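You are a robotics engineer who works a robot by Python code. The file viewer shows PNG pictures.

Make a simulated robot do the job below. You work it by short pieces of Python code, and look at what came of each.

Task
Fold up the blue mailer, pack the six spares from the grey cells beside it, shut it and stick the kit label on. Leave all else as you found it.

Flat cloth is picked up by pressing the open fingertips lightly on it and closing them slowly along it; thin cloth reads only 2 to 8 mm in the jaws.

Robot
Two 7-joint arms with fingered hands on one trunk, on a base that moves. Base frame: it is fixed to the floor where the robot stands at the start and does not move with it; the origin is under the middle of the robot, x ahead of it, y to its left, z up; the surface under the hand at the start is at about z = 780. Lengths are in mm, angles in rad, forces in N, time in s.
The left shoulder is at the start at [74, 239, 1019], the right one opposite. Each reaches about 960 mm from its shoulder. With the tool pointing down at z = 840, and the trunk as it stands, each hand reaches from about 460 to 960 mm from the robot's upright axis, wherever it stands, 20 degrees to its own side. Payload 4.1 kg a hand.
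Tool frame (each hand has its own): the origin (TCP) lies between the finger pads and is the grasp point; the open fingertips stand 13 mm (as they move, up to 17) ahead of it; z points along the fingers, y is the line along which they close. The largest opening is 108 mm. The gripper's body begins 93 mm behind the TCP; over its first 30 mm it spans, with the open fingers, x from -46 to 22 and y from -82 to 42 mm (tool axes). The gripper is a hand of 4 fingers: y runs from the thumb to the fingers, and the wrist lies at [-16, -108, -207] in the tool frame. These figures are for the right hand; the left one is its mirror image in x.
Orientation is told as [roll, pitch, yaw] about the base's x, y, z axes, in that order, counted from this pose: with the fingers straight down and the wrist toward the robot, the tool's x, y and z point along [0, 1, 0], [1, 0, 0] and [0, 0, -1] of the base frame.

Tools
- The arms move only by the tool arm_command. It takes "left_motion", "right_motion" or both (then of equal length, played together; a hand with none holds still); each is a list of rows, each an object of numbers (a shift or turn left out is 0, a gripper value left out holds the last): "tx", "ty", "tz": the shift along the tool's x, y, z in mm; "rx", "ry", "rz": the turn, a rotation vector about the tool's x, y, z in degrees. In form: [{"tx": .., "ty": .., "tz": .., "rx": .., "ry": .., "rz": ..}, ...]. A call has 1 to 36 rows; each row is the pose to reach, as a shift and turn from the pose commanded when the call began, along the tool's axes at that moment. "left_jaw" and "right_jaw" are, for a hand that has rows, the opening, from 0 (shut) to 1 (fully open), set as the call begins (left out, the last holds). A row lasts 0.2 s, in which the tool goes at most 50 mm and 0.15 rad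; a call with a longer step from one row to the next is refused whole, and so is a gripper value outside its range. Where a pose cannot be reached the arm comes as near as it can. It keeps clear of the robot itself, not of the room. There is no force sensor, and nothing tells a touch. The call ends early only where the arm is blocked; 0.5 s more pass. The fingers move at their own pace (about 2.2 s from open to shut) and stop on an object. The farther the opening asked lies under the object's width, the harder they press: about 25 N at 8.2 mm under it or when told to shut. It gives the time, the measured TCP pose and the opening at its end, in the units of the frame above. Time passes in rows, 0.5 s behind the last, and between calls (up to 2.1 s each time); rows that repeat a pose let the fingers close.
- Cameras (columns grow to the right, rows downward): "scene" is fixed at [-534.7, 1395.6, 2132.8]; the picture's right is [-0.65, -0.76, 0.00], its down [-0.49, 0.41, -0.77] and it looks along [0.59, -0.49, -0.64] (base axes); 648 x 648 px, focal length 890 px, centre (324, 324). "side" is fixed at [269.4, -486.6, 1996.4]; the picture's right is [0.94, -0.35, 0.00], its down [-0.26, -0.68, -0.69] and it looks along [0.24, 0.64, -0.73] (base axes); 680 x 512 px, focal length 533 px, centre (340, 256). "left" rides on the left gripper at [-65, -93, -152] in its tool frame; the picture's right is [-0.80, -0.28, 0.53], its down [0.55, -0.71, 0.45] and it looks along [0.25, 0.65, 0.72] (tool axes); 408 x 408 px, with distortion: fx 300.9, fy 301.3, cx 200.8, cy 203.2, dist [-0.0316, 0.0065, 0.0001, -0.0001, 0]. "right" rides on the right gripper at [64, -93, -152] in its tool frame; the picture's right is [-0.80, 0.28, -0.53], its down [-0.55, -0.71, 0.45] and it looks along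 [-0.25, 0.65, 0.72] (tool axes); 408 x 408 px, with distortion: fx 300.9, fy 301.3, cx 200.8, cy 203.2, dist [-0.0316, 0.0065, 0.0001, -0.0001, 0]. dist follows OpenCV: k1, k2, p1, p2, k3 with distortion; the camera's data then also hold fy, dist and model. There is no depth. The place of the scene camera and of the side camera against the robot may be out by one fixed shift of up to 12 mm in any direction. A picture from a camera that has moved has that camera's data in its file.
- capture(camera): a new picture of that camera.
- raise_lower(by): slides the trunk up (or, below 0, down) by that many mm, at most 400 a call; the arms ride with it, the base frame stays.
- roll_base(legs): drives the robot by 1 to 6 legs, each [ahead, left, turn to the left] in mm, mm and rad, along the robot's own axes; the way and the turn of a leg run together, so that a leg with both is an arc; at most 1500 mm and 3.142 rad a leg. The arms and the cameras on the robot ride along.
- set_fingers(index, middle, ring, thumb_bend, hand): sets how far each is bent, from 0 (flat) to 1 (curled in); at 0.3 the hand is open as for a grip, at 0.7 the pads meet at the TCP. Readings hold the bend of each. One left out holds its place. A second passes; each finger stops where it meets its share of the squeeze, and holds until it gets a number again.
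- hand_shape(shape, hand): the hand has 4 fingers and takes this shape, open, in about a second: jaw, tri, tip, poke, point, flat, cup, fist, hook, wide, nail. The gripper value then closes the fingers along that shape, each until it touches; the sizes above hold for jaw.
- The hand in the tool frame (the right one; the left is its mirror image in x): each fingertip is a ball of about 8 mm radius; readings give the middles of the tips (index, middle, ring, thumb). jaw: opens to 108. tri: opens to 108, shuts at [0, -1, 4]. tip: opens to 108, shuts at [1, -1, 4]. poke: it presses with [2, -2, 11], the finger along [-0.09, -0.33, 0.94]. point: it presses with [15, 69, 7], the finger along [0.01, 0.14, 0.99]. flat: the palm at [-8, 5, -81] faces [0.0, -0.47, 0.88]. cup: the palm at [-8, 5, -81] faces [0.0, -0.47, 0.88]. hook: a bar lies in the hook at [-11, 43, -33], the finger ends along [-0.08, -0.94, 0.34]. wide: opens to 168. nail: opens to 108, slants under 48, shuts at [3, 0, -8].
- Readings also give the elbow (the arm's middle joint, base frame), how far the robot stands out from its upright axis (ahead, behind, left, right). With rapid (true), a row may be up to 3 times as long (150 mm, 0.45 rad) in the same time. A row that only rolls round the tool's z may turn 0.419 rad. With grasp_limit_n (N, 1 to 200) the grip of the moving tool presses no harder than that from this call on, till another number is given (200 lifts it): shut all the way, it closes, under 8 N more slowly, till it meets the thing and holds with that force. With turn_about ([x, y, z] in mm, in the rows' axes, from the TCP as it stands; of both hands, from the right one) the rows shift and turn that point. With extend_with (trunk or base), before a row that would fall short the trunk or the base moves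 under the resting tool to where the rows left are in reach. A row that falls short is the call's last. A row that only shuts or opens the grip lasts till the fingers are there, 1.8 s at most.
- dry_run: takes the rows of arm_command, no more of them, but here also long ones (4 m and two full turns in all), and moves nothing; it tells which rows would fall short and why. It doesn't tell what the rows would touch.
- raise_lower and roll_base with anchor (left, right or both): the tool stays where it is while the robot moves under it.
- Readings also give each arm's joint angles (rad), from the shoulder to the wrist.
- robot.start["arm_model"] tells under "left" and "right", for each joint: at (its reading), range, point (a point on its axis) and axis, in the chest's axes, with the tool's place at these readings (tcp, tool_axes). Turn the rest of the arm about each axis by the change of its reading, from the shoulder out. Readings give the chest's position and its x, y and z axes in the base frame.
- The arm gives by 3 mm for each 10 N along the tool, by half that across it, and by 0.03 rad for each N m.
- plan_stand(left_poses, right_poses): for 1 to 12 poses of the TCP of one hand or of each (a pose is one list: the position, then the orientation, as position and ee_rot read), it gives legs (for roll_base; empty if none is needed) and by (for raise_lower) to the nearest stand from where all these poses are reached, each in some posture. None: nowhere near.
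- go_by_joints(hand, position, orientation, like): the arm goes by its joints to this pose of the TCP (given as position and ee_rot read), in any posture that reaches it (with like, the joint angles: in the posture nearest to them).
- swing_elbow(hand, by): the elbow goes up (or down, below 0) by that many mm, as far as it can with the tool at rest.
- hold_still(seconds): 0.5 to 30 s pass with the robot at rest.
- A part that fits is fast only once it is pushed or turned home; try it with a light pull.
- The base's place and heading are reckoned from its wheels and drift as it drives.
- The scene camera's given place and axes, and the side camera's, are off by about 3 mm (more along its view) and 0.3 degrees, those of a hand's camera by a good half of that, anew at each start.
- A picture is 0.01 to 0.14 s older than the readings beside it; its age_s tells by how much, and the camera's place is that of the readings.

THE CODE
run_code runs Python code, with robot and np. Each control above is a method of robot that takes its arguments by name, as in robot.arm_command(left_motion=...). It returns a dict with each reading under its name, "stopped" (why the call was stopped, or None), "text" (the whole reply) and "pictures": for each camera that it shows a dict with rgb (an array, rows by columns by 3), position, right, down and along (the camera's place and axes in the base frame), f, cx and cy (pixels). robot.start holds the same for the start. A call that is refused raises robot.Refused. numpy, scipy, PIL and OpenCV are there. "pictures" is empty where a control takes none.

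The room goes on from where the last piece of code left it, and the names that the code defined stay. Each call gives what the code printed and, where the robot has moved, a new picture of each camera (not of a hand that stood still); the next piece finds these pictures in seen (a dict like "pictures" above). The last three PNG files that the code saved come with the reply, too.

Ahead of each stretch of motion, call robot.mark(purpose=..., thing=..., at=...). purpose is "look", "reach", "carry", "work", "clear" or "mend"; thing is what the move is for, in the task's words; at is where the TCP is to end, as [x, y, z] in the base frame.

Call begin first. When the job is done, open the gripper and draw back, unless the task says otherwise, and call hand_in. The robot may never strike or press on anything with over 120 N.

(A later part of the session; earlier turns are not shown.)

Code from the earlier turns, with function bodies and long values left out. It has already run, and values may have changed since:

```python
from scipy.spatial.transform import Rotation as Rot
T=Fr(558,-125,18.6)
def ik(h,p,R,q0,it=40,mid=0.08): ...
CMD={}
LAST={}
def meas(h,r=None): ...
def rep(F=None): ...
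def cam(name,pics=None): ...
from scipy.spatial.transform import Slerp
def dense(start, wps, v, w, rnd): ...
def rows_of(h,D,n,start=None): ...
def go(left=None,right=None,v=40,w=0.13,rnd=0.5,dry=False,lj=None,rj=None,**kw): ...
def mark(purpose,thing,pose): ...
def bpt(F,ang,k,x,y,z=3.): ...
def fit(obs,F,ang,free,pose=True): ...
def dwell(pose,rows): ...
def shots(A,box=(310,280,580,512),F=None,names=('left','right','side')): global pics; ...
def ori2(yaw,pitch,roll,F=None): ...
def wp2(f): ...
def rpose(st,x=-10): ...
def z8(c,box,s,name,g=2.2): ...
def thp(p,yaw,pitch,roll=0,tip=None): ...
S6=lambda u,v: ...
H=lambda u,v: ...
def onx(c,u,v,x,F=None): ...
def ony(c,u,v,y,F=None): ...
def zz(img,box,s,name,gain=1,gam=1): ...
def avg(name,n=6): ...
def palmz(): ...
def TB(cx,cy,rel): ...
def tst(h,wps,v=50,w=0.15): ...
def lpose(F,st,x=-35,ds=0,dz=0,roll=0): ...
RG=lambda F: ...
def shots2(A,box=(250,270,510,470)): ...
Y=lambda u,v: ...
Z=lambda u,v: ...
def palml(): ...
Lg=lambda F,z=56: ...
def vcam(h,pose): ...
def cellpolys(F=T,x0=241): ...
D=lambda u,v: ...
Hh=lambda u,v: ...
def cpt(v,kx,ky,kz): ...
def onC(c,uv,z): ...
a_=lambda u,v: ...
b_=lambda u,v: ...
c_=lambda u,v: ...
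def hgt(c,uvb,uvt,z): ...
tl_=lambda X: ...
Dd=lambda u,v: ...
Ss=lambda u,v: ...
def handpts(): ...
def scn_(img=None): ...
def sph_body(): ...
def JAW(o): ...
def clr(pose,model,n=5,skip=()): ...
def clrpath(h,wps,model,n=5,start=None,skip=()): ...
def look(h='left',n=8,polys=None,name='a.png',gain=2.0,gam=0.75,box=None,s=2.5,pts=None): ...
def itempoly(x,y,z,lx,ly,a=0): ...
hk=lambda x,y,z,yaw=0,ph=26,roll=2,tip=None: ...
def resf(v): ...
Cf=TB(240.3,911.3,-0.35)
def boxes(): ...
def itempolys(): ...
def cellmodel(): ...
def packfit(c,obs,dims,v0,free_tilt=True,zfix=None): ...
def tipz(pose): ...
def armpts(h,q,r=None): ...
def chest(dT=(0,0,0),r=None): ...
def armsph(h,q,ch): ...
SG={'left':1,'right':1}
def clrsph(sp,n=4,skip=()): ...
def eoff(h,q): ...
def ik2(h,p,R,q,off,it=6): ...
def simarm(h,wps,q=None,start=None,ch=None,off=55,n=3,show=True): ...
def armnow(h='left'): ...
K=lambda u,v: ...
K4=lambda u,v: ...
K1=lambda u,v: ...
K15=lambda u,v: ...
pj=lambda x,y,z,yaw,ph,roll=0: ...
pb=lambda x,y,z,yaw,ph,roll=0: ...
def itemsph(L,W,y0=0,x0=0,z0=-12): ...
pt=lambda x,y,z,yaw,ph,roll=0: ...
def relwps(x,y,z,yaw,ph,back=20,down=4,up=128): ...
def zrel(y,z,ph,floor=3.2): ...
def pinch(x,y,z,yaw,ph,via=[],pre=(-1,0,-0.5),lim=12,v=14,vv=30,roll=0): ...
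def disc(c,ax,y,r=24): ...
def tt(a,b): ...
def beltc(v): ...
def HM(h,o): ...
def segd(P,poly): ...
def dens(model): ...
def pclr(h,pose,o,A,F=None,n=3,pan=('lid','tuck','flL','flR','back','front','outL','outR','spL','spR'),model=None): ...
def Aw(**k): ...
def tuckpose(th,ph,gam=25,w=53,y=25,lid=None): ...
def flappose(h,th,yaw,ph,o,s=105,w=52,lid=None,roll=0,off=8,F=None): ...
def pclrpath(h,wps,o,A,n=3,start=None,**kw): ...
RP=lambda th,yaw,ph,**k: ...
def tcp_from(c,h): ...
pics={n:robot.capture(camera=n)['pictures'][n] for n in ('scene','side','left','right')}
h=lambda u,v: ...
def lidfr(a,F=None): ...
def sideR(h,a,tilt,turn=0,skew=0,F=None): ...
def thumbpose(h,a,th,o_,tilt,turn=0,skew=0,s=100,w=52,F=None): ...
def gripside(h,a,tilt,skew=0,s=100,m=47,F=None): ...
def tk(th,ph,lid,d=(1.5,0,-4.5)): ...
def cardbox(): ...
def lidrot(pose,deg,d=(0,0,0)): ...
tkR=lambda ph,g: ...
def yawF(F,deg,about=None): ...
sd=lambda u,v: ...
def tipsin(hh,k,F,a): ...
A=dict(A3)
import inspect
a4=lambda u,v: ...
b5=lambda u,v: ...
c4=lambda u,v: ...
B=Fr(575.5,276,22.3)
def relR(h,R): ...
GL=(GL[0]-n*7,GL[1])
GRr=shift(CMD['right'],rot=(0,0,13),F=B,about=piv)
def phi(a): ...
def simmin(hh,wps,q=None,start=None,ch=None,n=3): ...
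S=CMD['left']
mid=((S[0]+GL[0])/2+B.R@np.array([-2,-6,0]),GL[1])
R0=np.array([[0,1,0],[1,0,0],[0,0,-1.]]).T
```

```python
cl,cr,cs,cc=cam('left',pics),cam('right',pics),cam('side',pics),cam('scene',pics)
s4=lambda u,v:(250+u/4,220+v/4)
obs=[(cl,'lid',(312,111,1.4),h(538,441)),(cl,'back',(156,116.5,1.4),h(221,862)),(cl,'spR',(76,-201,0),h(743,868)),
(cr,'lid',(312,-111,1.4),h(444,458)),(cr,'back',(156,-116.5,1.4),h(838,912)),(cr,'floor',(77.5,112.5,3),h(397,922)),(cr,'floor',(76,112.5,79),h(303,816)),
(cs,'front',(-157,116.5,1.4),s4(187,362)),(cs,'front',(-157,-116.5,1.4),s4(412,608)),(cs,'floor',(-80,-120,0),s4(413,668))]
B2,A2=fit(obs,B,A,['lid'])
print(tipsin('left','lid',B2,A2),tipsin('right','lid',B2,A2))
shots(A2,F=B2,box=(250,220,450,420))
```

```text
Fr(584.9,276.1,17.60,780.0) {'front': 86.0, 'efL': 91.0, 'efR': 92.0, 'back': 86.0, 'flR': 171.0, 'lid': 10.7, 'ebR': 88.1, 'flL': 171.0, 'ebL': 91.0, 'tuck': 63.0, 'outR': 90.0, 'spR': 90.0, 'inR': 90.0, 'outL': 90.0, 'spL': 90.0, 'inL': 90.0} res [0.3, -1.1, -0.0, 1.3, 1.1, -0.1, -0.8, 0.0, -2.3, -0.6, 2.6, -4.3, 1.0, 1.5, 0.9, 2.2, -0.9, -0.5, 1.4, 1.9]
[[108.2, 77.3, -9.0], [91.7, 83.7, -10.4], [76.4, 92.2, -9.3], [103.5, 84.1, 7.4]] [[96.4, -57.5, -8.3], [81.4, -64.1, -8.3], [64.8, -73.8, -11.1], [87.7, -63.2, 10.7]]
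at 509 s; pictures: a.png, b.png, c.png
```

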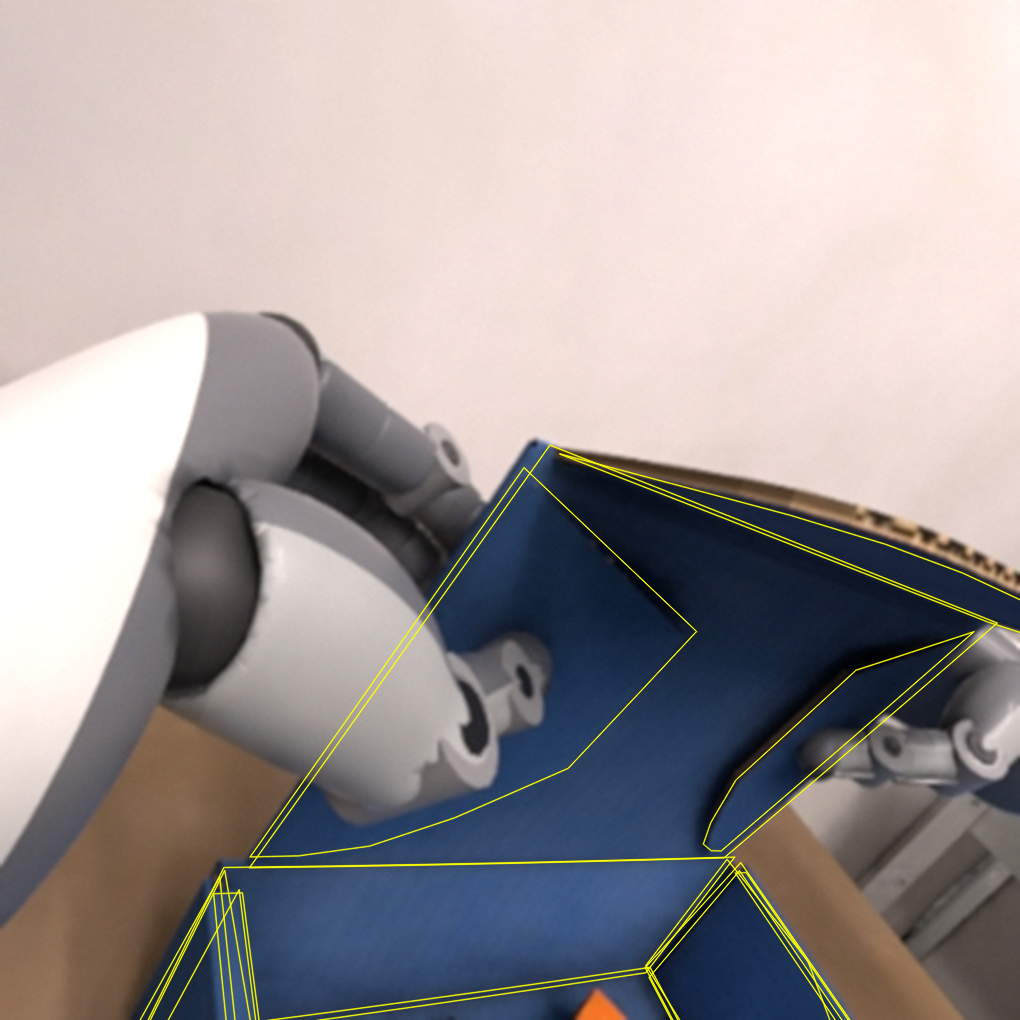

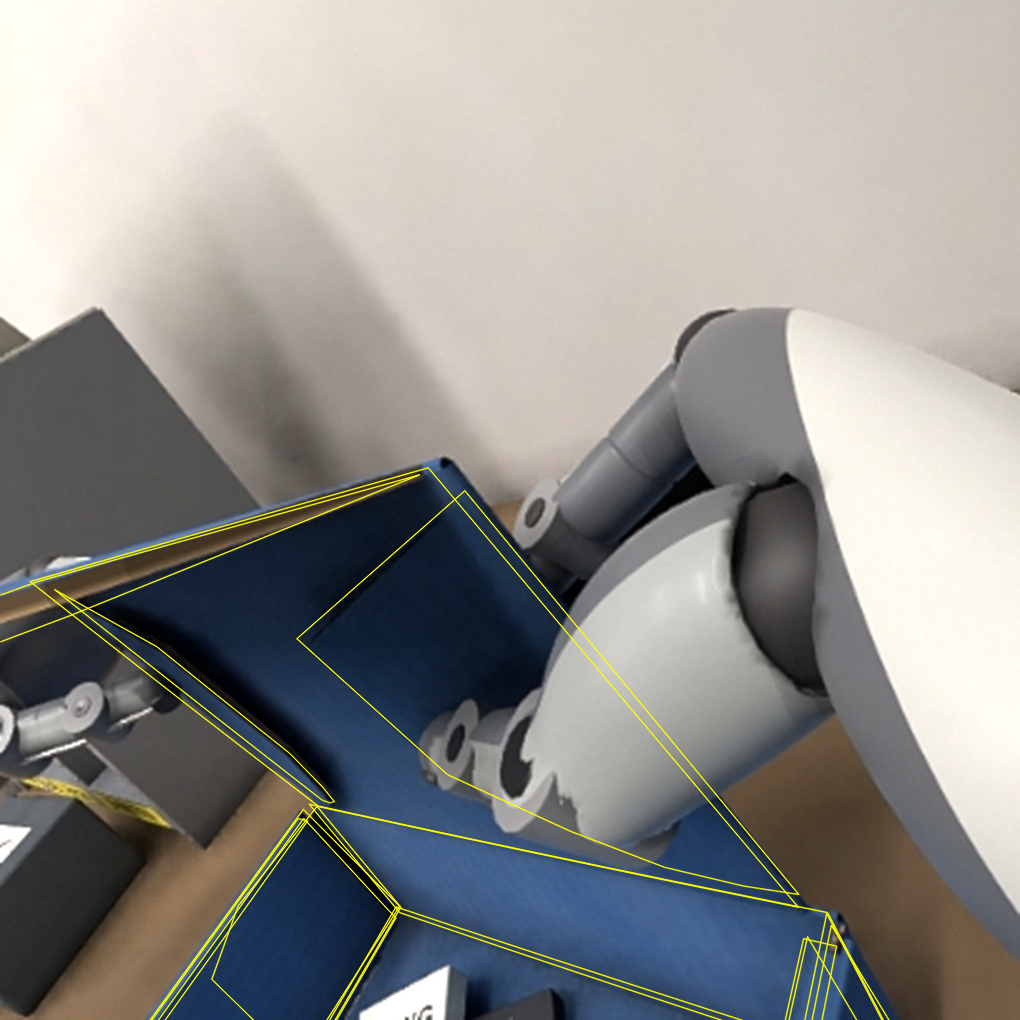

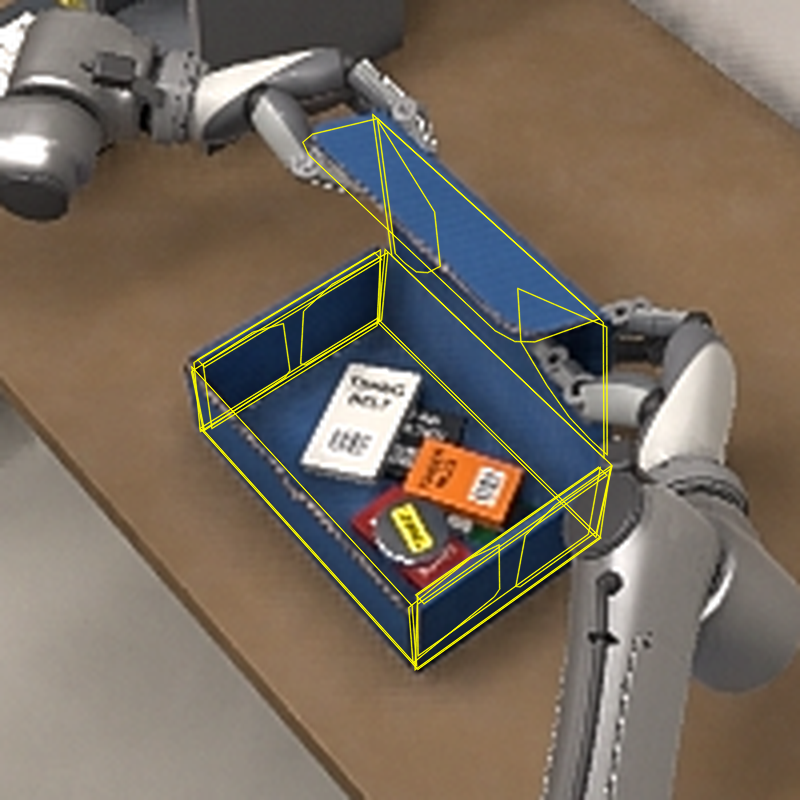

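```python
B,A=B2,A2
ML=(meas('left')[0]+B.R@np.array([0,-1,-1.5]),CMD['left'][1]); MR=(meas('right')[0]+B.R@np.array([0,0.5,-1.0]),CMD['right'][1])
D_=42
WL=[lidrot(ML,d) for d in np.linspace(4,D_,6)]; WR=[lidrot(MR,d) for d in np.linspace(4,D_,6)]
simmin('left',WL); simmin('right',WR); simarm('left',WL,off=150); simarm('left',WL,off=230)
a=Aw(lid=A['lid']+D_); print(phi(a))
for hh,P in (('left',WL[-1]),('right',WR[-1])):
    print(hh,B.l(P[0]).round(),pclr(hh,P,0.0,a,pan=('front','outL','outR','spL','spR','back','tuck')),pclr(hh,P,0.5,a,pan=('front','outL','outR','spL','spR','back','tuck'),n=1))
print(B.l(Cf.w([-84.5,-100,0])), T.l(B.o), np.degrees(B.a-T.a))
```

```text
q [0.2, 0.73, -0.72, 1.62, 0.49, 0.62, 0.84] a6 [-0.71, -0.67, -0.21] elbow [-394.0, 434.0, 176.0] off 200 err 0.0 [(31.2, 'table', 'fore'), (64.8, 'label', 'wcap'), (66.6, 'disp', 'wcap')]
  q [0.43, 0.24, -0.28, 1.46, 2.03, -0.75, -0.89] a6 [-0.19, -0.15, 0.97] elbow [-401.0, -355.0, 137.0] off 88 err 0.0 [(72.4, 'table', 'wcap'), (93.4, 'lid', 'wcap'), (111.9, 'bR', 'wcap')]
  q [0.1, 0.49, -0.08, 1.64, 2.5, -0.65, -1.23] a6 [0.01, 0.43, 0.9] elbow [-508.0, -157.0, 130.0] err 0.0 [(35.7, 'table', 'wcap'), (70.9, 'label', 'fore'), (72.2, 'disp', 'wcap')]
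  q [0.44, 0.95, -1.13, 1.71, 1.05, 0.82, 0.46] a6 [-0.81, -0.57, 0.15] elbow [-407.0, -63.0, 255.0] err 0.0 [(43.2, 'table', 'wcap'), (64.9, 'label', 'wcap'), (65.1, 'disp', 'wcap')]
41.338436042952566
left [  7.  81. 141.] [(25.9, 'tuck', 'prox'), (28.2, 'spL', 'thm'), (28.3, 'outL', 'thm')] [(19.3, 'spL', 'thi+')]
right [ 24. -63. 147.] [(32.8, 'tuck', 'thm+'), (40.6, 'spR', 'thm'), (41.1, 'outR', 'thm')] [(32.1, 'spR', 'thi+')]
[ -5.94744815 440.21367614   0.        ] [153.47455337 371.5675382    0.        ] -0.997386209911354
at 509 s; pictures: none, as the robot has not moved
```

```python
mark('work','lid of the mailer',WL[-1])
go(left=WL,right=WR,w=0.085)
A['lid']+=D_
rep(B); print(tipsin('left','lid',B,A),tipsin('right','lid',B,A))
for hh in ('left','right'):
    sp,a6,pts=armsph(hh,np.array(LAST['r'][hh+'_joint angles']),chest()); print(hh,(a6@B.R).round(2),clrsph(sp,3))
shots(A,box=(250,220,450,420))
```

```text
t 512.2 stopped None base [-7.5, 71.5, 0.173] chest z 1242.8
left tcp [  6.6  85.9 143.2] err [-0.5  4.7  2. ] [-0.1  0.2 -0.1] gap 12.5 bend [0.66, 0.67, 0.67, 0.68] 
   tips [[10.5, 80.5, 157.4], [22.3, 86.5, 147.7], [35.0, 95.8, 137.0], [3.0, 86.3, 141.9]] 
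   q [0.187, 0.724, -0.691, 1.621, 0.445, 0.62, 0.878]
right tcp [ 23.  -64.  146.7] err [-0.5 -1.2 -0. ] [-0.1  0.4 -0.4] gap 1.0 bend [0.71, 0.72, 0.73, 0.6] 
   tips [[17.6, -57.9, 150.2], [30.5, -64.9, 140.0], [43.3, -74.6, 130.2], [12.1, -64.6, 129.8]] 
   q [0.421, 0.243, -0.278, 1.48, 2.016, -0.74, -0.867]
[[106.8, 80.5, -9.2], [91.5, 86.5, -9.9], [74.9, 95.8, -10.2], [102.2, 86.3, 7.2]] [[96.7, -57.9, -8.6], [80.3, -64.9, -9.4], [64.2, -74.6, -10.6], [87.3, -64.6, 10.4]]
left [-0.7  -0.68 -0.24] [(32.3, 'table', 'fore'), (63.4, 'label', 'wcap'), (65.4, 'disp', 'wcap')]
right [-0.2  -0.14  0.97] [(73.5, 'table', 'wcap'), (114.3, 'bR', 'wcap'), (115.4, 'bF', 'wcap')]
at 512 s; pictures: scene, right, left, side, a.png, b.png, c.png
```

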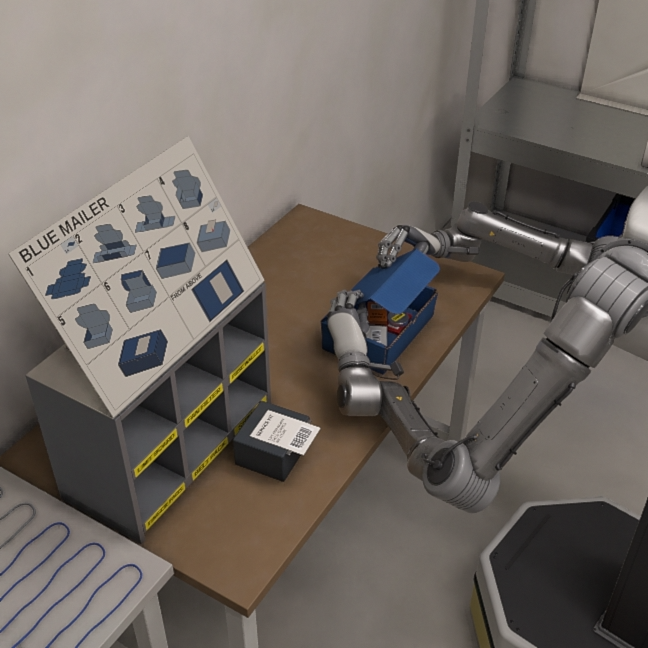

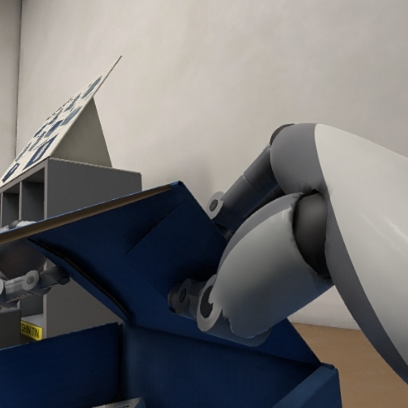

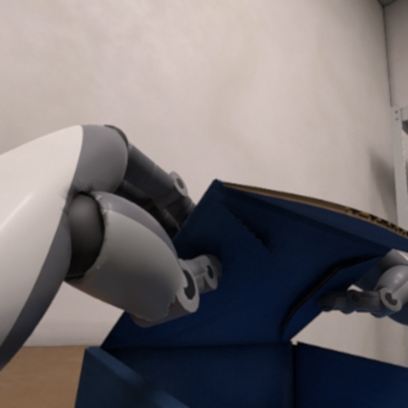

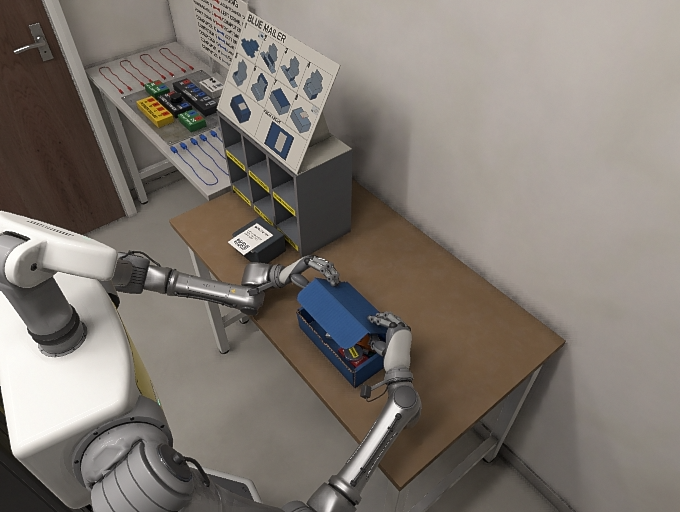

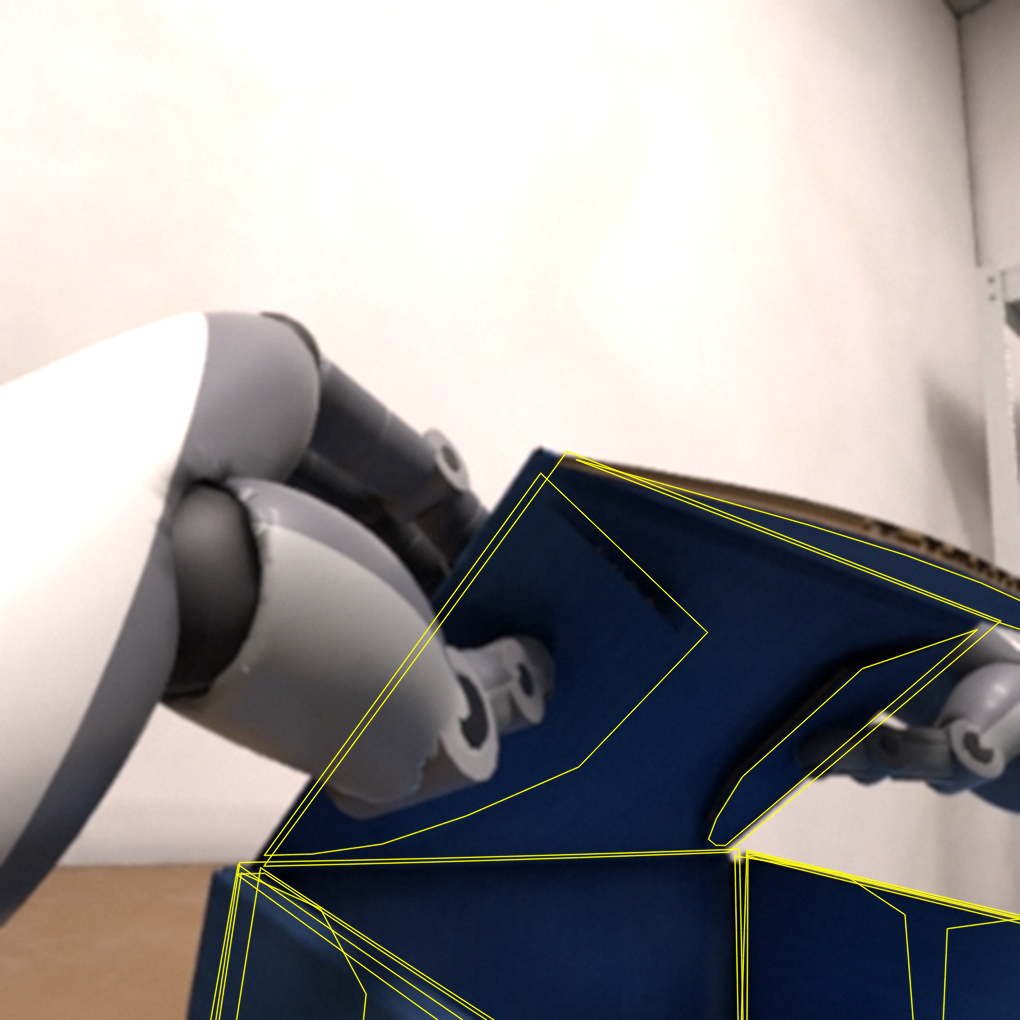

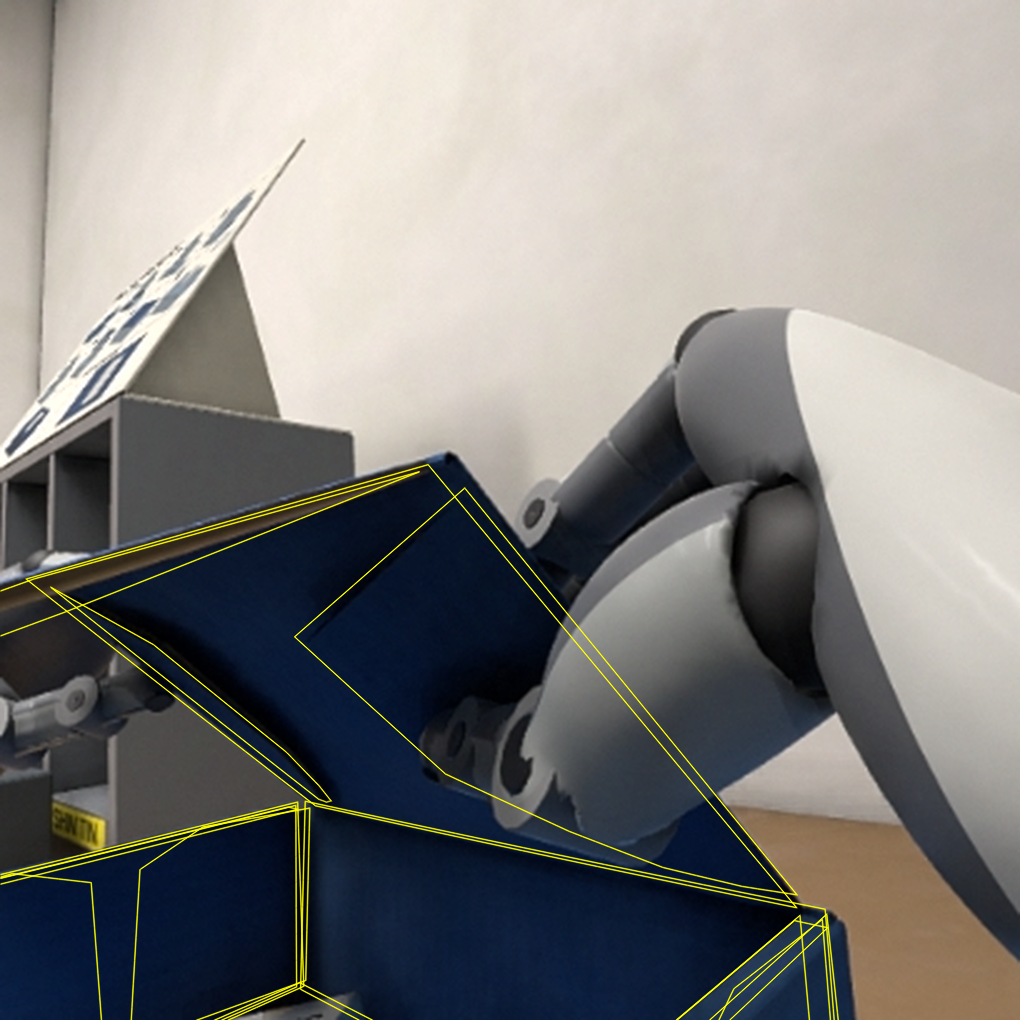

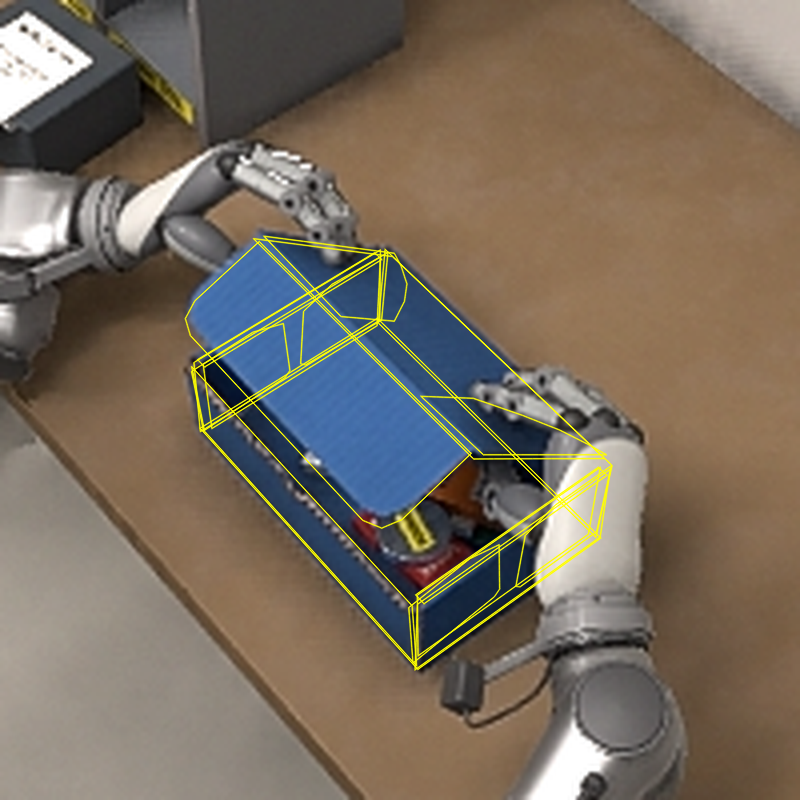

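```python
A['tuck']=58
def tk(th,ph,o_,w=44,y=-8,off=9.4,a=None,F=None):
    F=F or B; a=dict(a or A); a['tuck']=th
    X=bpt(F,a,'tuck',312+w,y,1.4-off); R=ori2(0,ph,0,F)
    return X-R@np.array([-1+8*o_,-(54*o_+9),3]),R
OJ=0.45
S_=CMD['left']; o,u,yv,n=lidfr(A)
W1=(S_[0]+yv*9,S_[1]); W2=(S_[0]+yv*66+n*0,S_[1])
PT=tk(58,66,OJ,w=46,off=24)
def slerp2(Ra,Rb,f): return Slerp([0,1],Rot.from_matrix([Ra,Rb]))(f).as_matrix()
W3=(B.w([-15,160,215]),slerp2(S_[1],PT[1],0.3)); W4=(B.w([-45,75,250]),slerp2(S_[1],PT[1],0.75)); W5=(PT[0]+B.R@np.array([-3,10,25]),PT[1])
path=[(*W1,3),(*W2,16),W3,W4,W5,(*PT,18)]
a=Aw(flL=90)
print(B.l(PT[0]).round(),np.degrees(Rot.from_matrix(PT[1]@S_[1].T).magnitude()))
print('out',pclrpath('left',[W2],0.4,a,start=(S_[0]+yv*40,S_[1])))
print('rest',pclrpath('left',path[2:],OJ,a,start=W2))
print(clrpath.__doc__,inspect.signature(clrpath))
simmin('left',path); simarm('left',path)
go(left=path,dry=True);
```

```text
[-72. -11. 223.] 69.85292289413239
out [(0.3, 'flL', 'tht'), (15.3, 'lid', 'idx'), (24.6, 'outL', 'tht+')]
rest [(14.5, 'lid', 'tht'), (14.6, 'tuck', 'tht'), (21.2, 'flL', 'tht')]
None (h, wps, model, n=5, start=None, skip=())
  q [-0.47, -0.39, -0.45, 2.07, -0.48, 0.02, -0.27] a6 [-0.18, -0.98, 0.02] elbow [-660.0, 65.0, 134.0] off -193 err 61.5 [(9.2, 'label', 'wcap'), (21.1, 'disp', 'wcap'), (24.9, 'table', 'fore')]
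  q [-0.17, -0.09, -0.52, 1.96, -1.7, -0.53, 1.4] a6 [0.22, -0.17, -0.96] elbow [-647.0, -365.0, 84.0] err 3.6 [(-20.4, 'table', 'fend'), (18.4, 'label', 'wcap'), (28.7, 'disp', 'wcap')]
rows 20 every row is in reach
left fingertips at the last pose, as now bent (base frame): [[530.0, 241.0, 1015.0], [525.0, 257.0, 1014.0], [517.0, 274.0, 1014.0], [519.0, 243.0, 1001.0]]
at 512 s; pictures: scene, side
```

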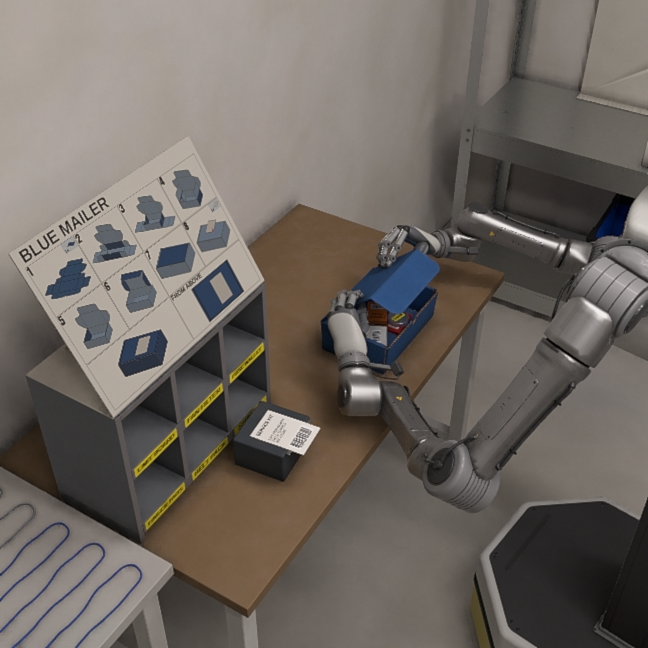

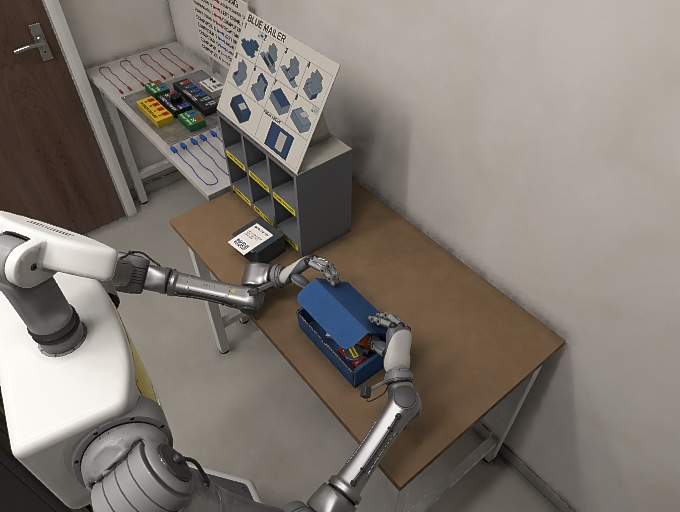

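```python
def tk(th,ph,o_,w=44,y=35,off=9.4,a=None,F=None,hh='right'):
    F=F or B; a=dict(a or A); a['tuck']=th; sg=1 if hh=='left' else -1
    X=bpt(F,a,'tuck',312+w,y,1.4-off); R=ori2(0,ph,0,F)
    return X-R@np.array([sg*(-1+8*o_),-(54*o_+9),3]),R
S_=CMD['right']; o,u,yv,n=lidfr(A)
PT=tk(58,68,OJ,w=46,off=24,y=30)
W1=(S_[0]-yv*6,S_[1]); W2=(S_[0]-yv*60,S_[1]); W2b=(S_[0]-yv*84-n*10,slerp2(S_[1],PT[1],0.12))
W3=(B.w([0,-140,220]),slerp2(S_[1],PT[1],0.45)); W4=(B.w([-45,-60,252]),slerp2(S_[1],PT[1],0.85)); W5=(PT[0]+B.R@np.array([-2,-8,22]),PT[1])
path=[(*W1,3),(*W2,18),(*W2b,25),W3,W4,W5,(*PT,16)]
a=Aw(flR=90)
print(B.l(PT[0]).round(),np.degrees(Rot.from_matrix(PT[1]@S_[1].T).magnitude()))
print('out',pclrpath('right',[W2],0.45,Aw(),start=W1,pan=('outR','spR','tuck','back')))
print('rest',pclrpath('right',path[2:],OJ,a,start=W2))
q=None;st=None
for W in path:
    q=simmin('right',[W],q=q,start=st); st=W[:2]
simarm('right',path)
go(right=path,dry=True);
```

```text
[-73.  33. 224.] 73.96767624343605
out [(29.1, 'spR', 'tht+'), (29.2, 'outR', 'tht'), (39.0, 'tuck', 'thm+')]
rest [(6.9, 'flR', 'tht'), (9.6, 'lid', 'tht'), (11.0, 'tuck', 'tht')]
  q [0.43, 0.24, -0.27, 1.46, 2.03, -0.76, -0.88] a6 [-0.19, -0.15, 0.97] elbow [-403.0, -356.0, 137.0] off 86 err 0.0 [(72.3, 'table', 'wcap'), (112.0, 'bR', 'wcap'), (113.4, 'bF', 'wcap')]
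  q [0.43, 0.3, -0.2, 1.43, 2.08, -0.85, -0.89] a6 [-0.18, -0.15, 0.97] elbow [-407.0, -380.0, 142.0] off 92 err 0.0 [(72.3, 'table', 'wcap'), (117.9, 'bR', 'wcap'), (119.3, 'bF', 'wcap')]
  q [0.37, 0.35, -0.21, 1.56, 2.0, -0.7, -0.86] a6 [-0.26, -0.04, 0.97] elbow [-428.0, -396.0, 138.0] off 106 err 0.0 [(72.4, 'table', 'wcap'), (171.3, 'bR', 'wcap'), (172.7, 'bF', 'wcap')]
  q [0.17, 0.2, -0.32, 2.04, 0.78, -0.42, -0.1] a6 [-0.54, 0.74, 0.41] elbow [-500.0, -335.0, 95.0] off 68 err 0.0 [(89.2, 'table', 'wcap'), (183.5, 'bR', 'wcap'), (183.8, 'bF', 'wcap')]
  q [-0.16, -0.39, -0.53, 2.05, -0.23, -0.29, -0.16] a6 [-0.2, 0.96, 0.21] elbow [-590.0, -99.0, 115.0] off -147 err 15.2 [(170.6, 'table', 'wcap'), (179.7, 'bF', 'wcap'), (182.5, 'bR', 'wcap')]
  q [-0.56, -0.39, -0.77, 1.91, -0.36, 0.05, -0.48] a6 [-0.24, 0.94, 0.24] elbow [-706.0, -68.0, 151.0] off -211 err 126.4 [(198.1, 'bF', 'wcap'), (202.4, 'bR', 'wcap'), (210.5, 'table', 'fore')]
  q [-0.54, -0.39, -0.76, 1.93, 0.11, 0.03, -0.93] a6 [-0.25, 0.73, 0.64] elbow [-700.0, -70.0, 147.0] off -206 err 124.7 [(199.2, 'table', 'wcap'), (237.0, 'bF', 'wcap'), (250.7, 'bR', 'wcap')]
  q [0.22, -0.01, -0.98, 1.68, -1.55, -0.92, 1.48] a6 [0.26, 0.09, -0.96] elbow [-571.0, -775.0, 93.0] err 0.0 [(71.9, 'table', 'wcap'), (112.3, 'bR', 'wcap'), (114.0, 'bF', 'wcap')]
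rows 20 every row is in reach
right fingertips at the last pose, as now bent (base frame): [[507.0, 294.0, 1002.0], [511.0, 277.0, 1001.0], [512.0, 258.0, 1003.0], [502.0, 283.0, 983.0]]
at 512 s; pictures: scene, side
```

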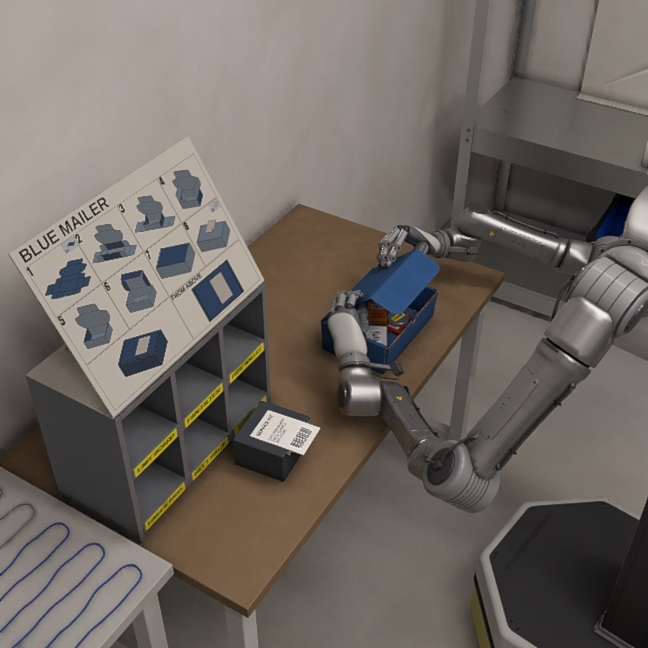

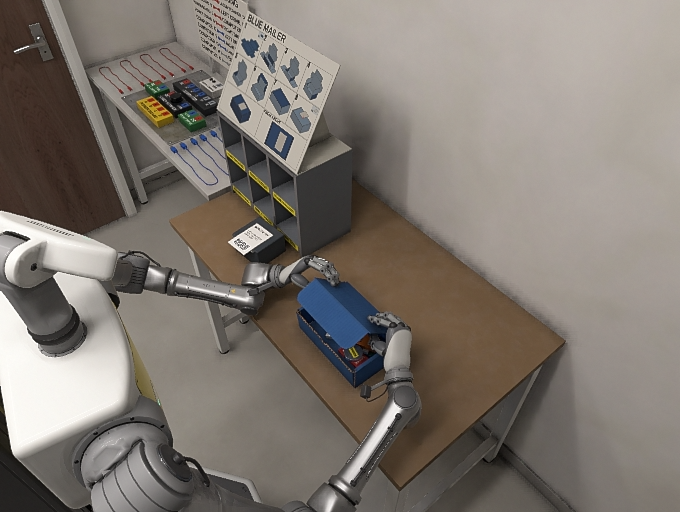

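```python
am=robot.start['arm_model']['right']
print(am if not isinstance(am,dict) else {k:(v if k!='joints' else [(j['at'],j['range'],j['axis']) for j in v]) for k,v in am.items()})
ch=chest()
def sols(hh,P,off,n=14):
    out=[]; rng=np.random.default_rng(1); q0=np.array(LAST['r'][hh+'_joint angles'])
    for i in range(n):
        q=q0.copy(); q[4:]=rng.uniform([-2.5,-1.5,-2.5],[2.5,1.5,2.5]); q[:4]=[0.3,0.3,-0.3,1.7]
        q,ep,er,mg=ik(hh,ch[0].T@(P[0]-ch[1]),ch[0].T@P[1],q,it=40,mid=0)
        q,ep,er,mg=ik2(hh,ch[0].T@(P[0]-ch[1]),ch[0].T@P[1],q,off,it=25)
        if ep<1 and not any(np.abs(q-x).max()<0.1 for x in out): out.append(q)
    return out
for nm,P in (('W2',W2),('W3',W3),('W4',W4),('PT',PT),('wedge',tk(105,78.5,OJ,w=42,y=30))):
    for off in (60,160):
        for q in sols('right',P,off):
            sp,a6,pts=armsph('right',q,ch); print(nm,off,q.round(2).tolist(),(a6@B.R).round(2),'elb',B.l(pts[3]).round(),'wr',B.l(pts[5]).round())
```

```text
{'at': [1.77814, 0.74927, -1.12102, 1.78146, -1.85389, 1.64742, -1.75929], 'range': [[-1.15192, 2.96706], [-0.40143, 2.56563], [-2.56563, 2.56563], [0.03491, 2.51327], [-2.86234, 2.86234], [-2.00713, 2.00713], [-3.00197, 3.00197]], 'point': [[66.6, -167.5, 0.2], [87.8, -233.4, 25.2], [188.9, -274.8, 60.6], [434.1, -342.4, 150.8], [474.0, -244.0, 180.6], [445.9, -11.9, 181.4], [479.3, -11.8, 137.7]], 'axis': [[-0.001, -0.9559, 0.2938], [0.2089, -0.2875, -0.9347], [0.8804, -0.3608, 0.3078], [-0.3732, -0.1268, 0.919], [0.102, 0.979, 0.1765], [-0.7811, 0.1886, -0.5952], [0.6064, 0.002, -0.7952]], 'slides': [False, False, False, False, False, False, False], 'tcp': [555.3, 4.8, -24.9], 'tool_axes': [[-0.0002, 1.0, 0.0024], [1.0, 0.0002, 0.0057], [0.0057, 0.0024, -1.0]]}
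W2 60 [0.4, 0.2, -0.07, 1.44, 1.92, -0.95, -0.83] [-0.23 -0.12  0.97] elb [-411. -348.  130.] wr [ -68. -336.  116.]
W2 60 [0.44, 0.23, -0.32, 1.07, -0.81, 0.94, 1.81] [-0.19  0.37 -0.91] elb [-401. -349.  136.] wr [ -68. -336.  116.]
W2 160 [0.56, 0.54, -0.56, 1.34, 2.66, -0.69, -1.23] [ 0.11 -0.32  0.94] elb [-378. -452.  198.] wr [ -68. -336.  116.]
W2 160 [0.59, 0.57, -0.99, 1.28, 0.18, 0.69, 1.27] [-0.6   0.53 -0.6 ] elb [-375. -453.  201.] wr [ -68. -336.  116.]
W2 160 [1.09, 0.7, -1.67, 1.07, -2.2, -1.01, -2.04] [ 0.69 -0.55  0.47] elb [-271. -467.  345.] wr [ -68. -336.  116.]
W3 60 [0.16, 0.17, -0.3, 2.04, 0.81, -0.44, -0.14] [-0.53  0.72  0.45] elb [-501. -327.   94.] wr [-183. -286.  212.]
W3 60 [0.19, 0.16, -0.18, 1.68, -1.53, 0.44, 2.15] [ 0.27 -0.13 -0.96] elb [-491. -328.   96.] wr [-183. -286.  212.]
W3 60 [0.4, 0.67, -0.55, 1.79, -2.55, -0.0, -2.61] [ 0.49 -0.85  0.19] elb [-442. -497.  193.] wr [-183. -286.  212.]
W3 160 [0.26, 0.44, -0.58, 1.79, -0.54, -0.01, 1.38] [-0.14  0.5  -0.85] elb [-479. -418.  128.] wr [-183. -286.  212.]
W3 160 [0.4, 0.67, -0.55, 1.79, -2.55, -0.0, -2.61] [ 0.49 -0.85  0.19] elb [-442. -497.  193.] wr [-183. -286.  212.]
W4 60 [0.15, 0.11, -0.74, 1.92, -1.19, -0.55, 1.3] [ 0.15  0.37 -0.92] elb [-509. -292.   88.] wr [-272. -114.  238.]
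W4 60 [0.12, 0.11, -0.48, 2.21, 2.66, 0.55, -2.54] [ 0.02 -0.87  0.49] elb [-517. -296.   86.] wr [-272. -114.  238.]
W4 160 [0.35, 0.33, -0.96, 1.93, -1.16, -0.84, 1.52] [ 0.19  0.16 -0.97] elb [-444. -374.  123.] wr [-272. -114.  238.]
W4 160 [0.31, 0.33, -0.71, 2.25, 2.43, 0.83, -2.13] [-0.08 -0.62  0.78] elb [-455. -378.  120.] wr [-272. -114.  238.]
PT 60 [0.2, 0.02, -0.93, 2.09, 1.91, 0.93, -2.14] [-0.22 -0.54  0.81] elb [-490. -252.   91.] wr [-305.   16.  201.]
PT 60 [0.23, -0.0, -1.0, 1.68, -1.54, -0.93, 1.48] [ 0.26  0.09 -0.96] elb [-481. -244.   94.] wr [-305.   16.  201.]
PT 160 [0.48, 0.16, -1.12, 2.09, 1.99, 1.27, -2.0] [-0.23 -0.42  0.88] elb [-398. -306.  129.] wr [-305.   16.  201.]
PT 160 [0.51, 0.14, -1.26, 1.7, -1.29, -1.29, 1.54] [ 0.26  0.03 -0.97] elb [-389. -297.  132.] wr [-305.   16.  201.]
wedge 60 [0.21, 0.03, -1.0, 1.84, 1.47, 0.91, -1.68] [-0.43 -0.11  0.9 ] elb [-488. -256.   91.] wr [-279.   16.  117.]
wedge 60 [0.23, 0.0, -0.91, 1.44, -1.96, -0.92, 1.95] [ 0.4  -0.37 -0.84] elb [-480. -248.   94.] wr [-279.   16.  117.]
wedge 160 [0.5, 0.17, -1.25, 1.85, 1.69, 1.29, -1.68] [-0.43 -0.11  0.9 ] elb [-393. -308.  132.] wr [-279.   16.  117.]
wedge 160 [0.53, 0.15, -1.3, 1.43, -1.54, -1.32, 1.87] [ 0.41 -0.3  -0.86] elb [-383. -298.  137.] wr [-279.   16.  117.]
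at 512 s; pictures: none, as the robot has not moved
```

```python
print((ori2(0,11.5,0,B).T@B.R).round(2))
PT=tk(58,22,OJ,w=46,off=24,y=30); WG=tk(105,11.5,OJ,w=42,y=30)
W2b=(S_[0]-yv*84-n*10,slerp2(S_[1],PT[1],0.12))
W3=(B.w([10,-135,215]),slerp2(S_[1],PT[1],0.45)); W4=(B.w([-35,-55,245]),slerp2(S_[1],PT[1],0.85)); W5=(PT[0]+B.R@np.array([-2,-8,20]),PT[1])
path=[(*W1,3),(*W2,18),(*W2b,25),W3,W4,W5,(*PT,16)]
print(B.l(PT[0]).round(),B.l(WG[0]).round(),np.degrees(Rot.from_matrix(PT[1]@S_[1].T).magnitude()))
print('rest',pclrpath('right',path[2:],OJ,a,start=W2), pclr('right',WG,OJ,Aw(tuck=105),n=4))
q=None;st=None
for W in path+[WG]:
    q=simmin('right',[W],q=q,start=st); st=W[:2]
simarm('right',path)
for nm,P in (('PT',PT),('wedge',WG)):
    for off in (60,160):
        for q in sols('right',P,off,8):
            sp,a6,pts=armsph('right',q,ch); print(nm,off,q.round(2).tolist(),(a6@B.R).round(2),'elb',B.l(pts[3]).round(),'wr',B.l(pts[5]).round())
```

```text
[[-0.    1.    0.  ]
 [ 0.98  0.    0.2 ]
 [ 0.2   0.   -0.98]]
[-53.  33. 207.] [-27.  33. 158.] 74.50129167823468
rest [(6.9, 'flR', 'tht'), (13.5, 'lid', 'tht'), (14.5, 'tuck', 'tht')] [(-0.9, 'lid', 'idx'), (0.0, 'tuck', 'tht'), (9.8, 'flL', 'idx'), (40.7, 'flR', 'rng')]
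  q [0.43, 0.24, -0.27, 1.46, 2.03, -0.76, -0.88] a6 [-0.19, -0.15, 0.97] elbow [-403.0, -356.0, 137.0] off 86 err 0.0 [(72.3, 'table', 'wcap'), (112.0, 'bR', 'wcap'), (113.4, 'bF', 'wcap')]
  q [0.43, 0.3, -0.2, 1.43, 2.08, -0.85, -0.89] a6 [-0.18, -0.15, 0.97] elbow [-407.0, -380.0, 142.0] off 92 err 0.0 [(72.3, 'table', 'wcap'), (117.9, 'bR', 'wcap'), (119.3, 'bF', 'wcap')]
  q [0.41, 0.42, -0.3, 1.59, 1.93, -0.65, -0.69] a6 [-0.3, 0.09, 0.95] elbow [-420.0, -420.0, 153.0] off 127 err 0.0 [(72.4, 'table', 'wcap'), (171.3, 'bR', 'wcap'), (172.7, 'bF', 'wcap')]
  q [0.36, 0.37, -0.43, 2.03, 0.59, -0.74, 0.44] a6 [-0.59, 0.81, 0.01] elbow [-437.0, -398.0, 135.0] off 125 err 0.0 [(106.5, 'table', 'wcap'), (197.1, 'bR', 'wcap'), (198.3, 'bF', 'wcap')]
  q [0.48, 0.02, -0.69, 2.11, -0.21, -1.48, 0.67] a6 [-0.39, 0.81, -0.44] elbow [-388.0, -261.0, 132.0] off 71 err 0.0 [(210.5, 'table', 'elbow'), (217.3, 'lid', 'wcap'), (218.0, 'bF', 'fore')]
  q [0.54, -0.16, -0.87, 1.9, -0.48, -1.64, 0.78] a6 [-0.36, 0.71, -0.6] elbow [-376.0, -188.0, 147.0] off 66 err 0.0 [(206.9, 'table', 'elbow'), (240.1, 'bF', 'elbow'), (245.2, 'bR', 'fore')]
  q [0.52, -0.15, -0.9, 1.85, -0.49, -1.6, 0.81] a6 [-0.37, 0.69, -0.62] elbow [-383.0, -190.0, 142.0] off 65 err 0.0 [(207.4, 'table', 'elbow'), (237.6, 'bF', 'fore'), (245.4, 'bR', 'fore')]
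  q [0.56, -0.18, -0.8, 1.7, -0.34, -1.59, 0.79] a6 [-0.47, 0.7, -0.53] elbow [-372.0, -180.0, 152.0] off 49 err 0.0 [(206.3, 'table', 'elbow'), (206.6, 'bF', 'fore'), (215.5, 'lid', 'wcap')]
  q [0.5, -0.18, -0.88, 1.85, -0.52, -1.58, 0.78] a6 [-0.35, 0.71, -0.6] elbow [-476.0, -717.0, 140.0] err 0.0 [(71.9, 'table', 'wcap'), (112.3, 'bR', 'wcap'), (114.0, 'bF', 'wcap')]
PT 60 [0.51, -0.16, -0.89, 1.85, -0.51, -1.59, 0.8] [-0.37  0.7  -0.61] elb [-387. -185.  141.] wr [-231.   16.  358.]
PT 60 [0.48, -0.18, -0.55, 2.03, 2.73, 1.59, -2.73] [ 0.21 -0.91  0.35] elb [-391. -188.  138.] wr [-231.   16.  358.]
PT 160 [0.73, 0.05, -1.09, 1.91, -0.28, -1.71, 1.13] [-0.46  0.43 -0.77] elb [-315. -258.  184.] wr [-231.   16.  358.]
wedge 60 [0.57, -0.15, -0.82, 1.71, -0.32, -1.6, 0.82] [-0.49  0.68 -0.55] elb [-365. -189.  154.] wr [-174.   16.  339.]
wedge 60 [0.54, -0.18, -0.46, 1.83, 2.85, 1.6, -2.71] [ 0.28 -0.91  0.31] elb [-369. -189.  152.] wr [-174.   16.  339.]
wedge 160 [0.79, 0.08, -1.06, 1.77, -0.04, -1.66, 1.18] [-0.61  0.39 -0.69] elb [-298. -265.  200.] wr [-174.   16.  339.]
at 512 s; pictures: none, as the robot has not moved
```

```python
mark('reach','tuck flap of the mailer lid',PT)
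go(right=path,rj=OJ)
rep(B); print(tipsin('left','lid',B,A))
A['flR']=92
shots(A,box=(250,220,450,420))
```

```text
t 518.0 stopped None base [-7.5, 71.5, 0.173] chest z 1243.0
left tcp [  7.3  82.7 143.2] err [0.2 1.4 2. ] [-0.2  0.3 -0.2] gap 12.1 bend [0.66, 0.67, 0.66, 0.68] 
   tips [[10.2, 75.8, 160.2], [23.0, 83.3, 147.7], [35.8, 90.6, 137.2], [4.4, 83.0, 143.1]] 
   q [0.187, 0.721, -0.691, 1.623, 0.445, 0.613, 0.876]
right tcp [-50.   34.6 205.6] err [ 2.7  2.  -1.4] [-0.1 -0.1  0. ] gap 49.2 bend [0.52, 0.52, 0.52, 0.52] 
   tips [[-19.3, 43.7, 213.7], [-19.2, 24.4, 214.7], [-20.0, 6.5, 217.7], [-78.8, 31.4, 191.4]] 
   q [0.716, 0.038, -1.072, 1.906, -0.302, -1.71, 1.1]
[[108.9, 75.8, -11.2], [91.0, 83.3, -10.3], [74.4, 90.6, -10.8], [101.9, 83.0, 5.4]]
at 518 s; pictures: scene, right, side, a.png, b.png, c.png
```

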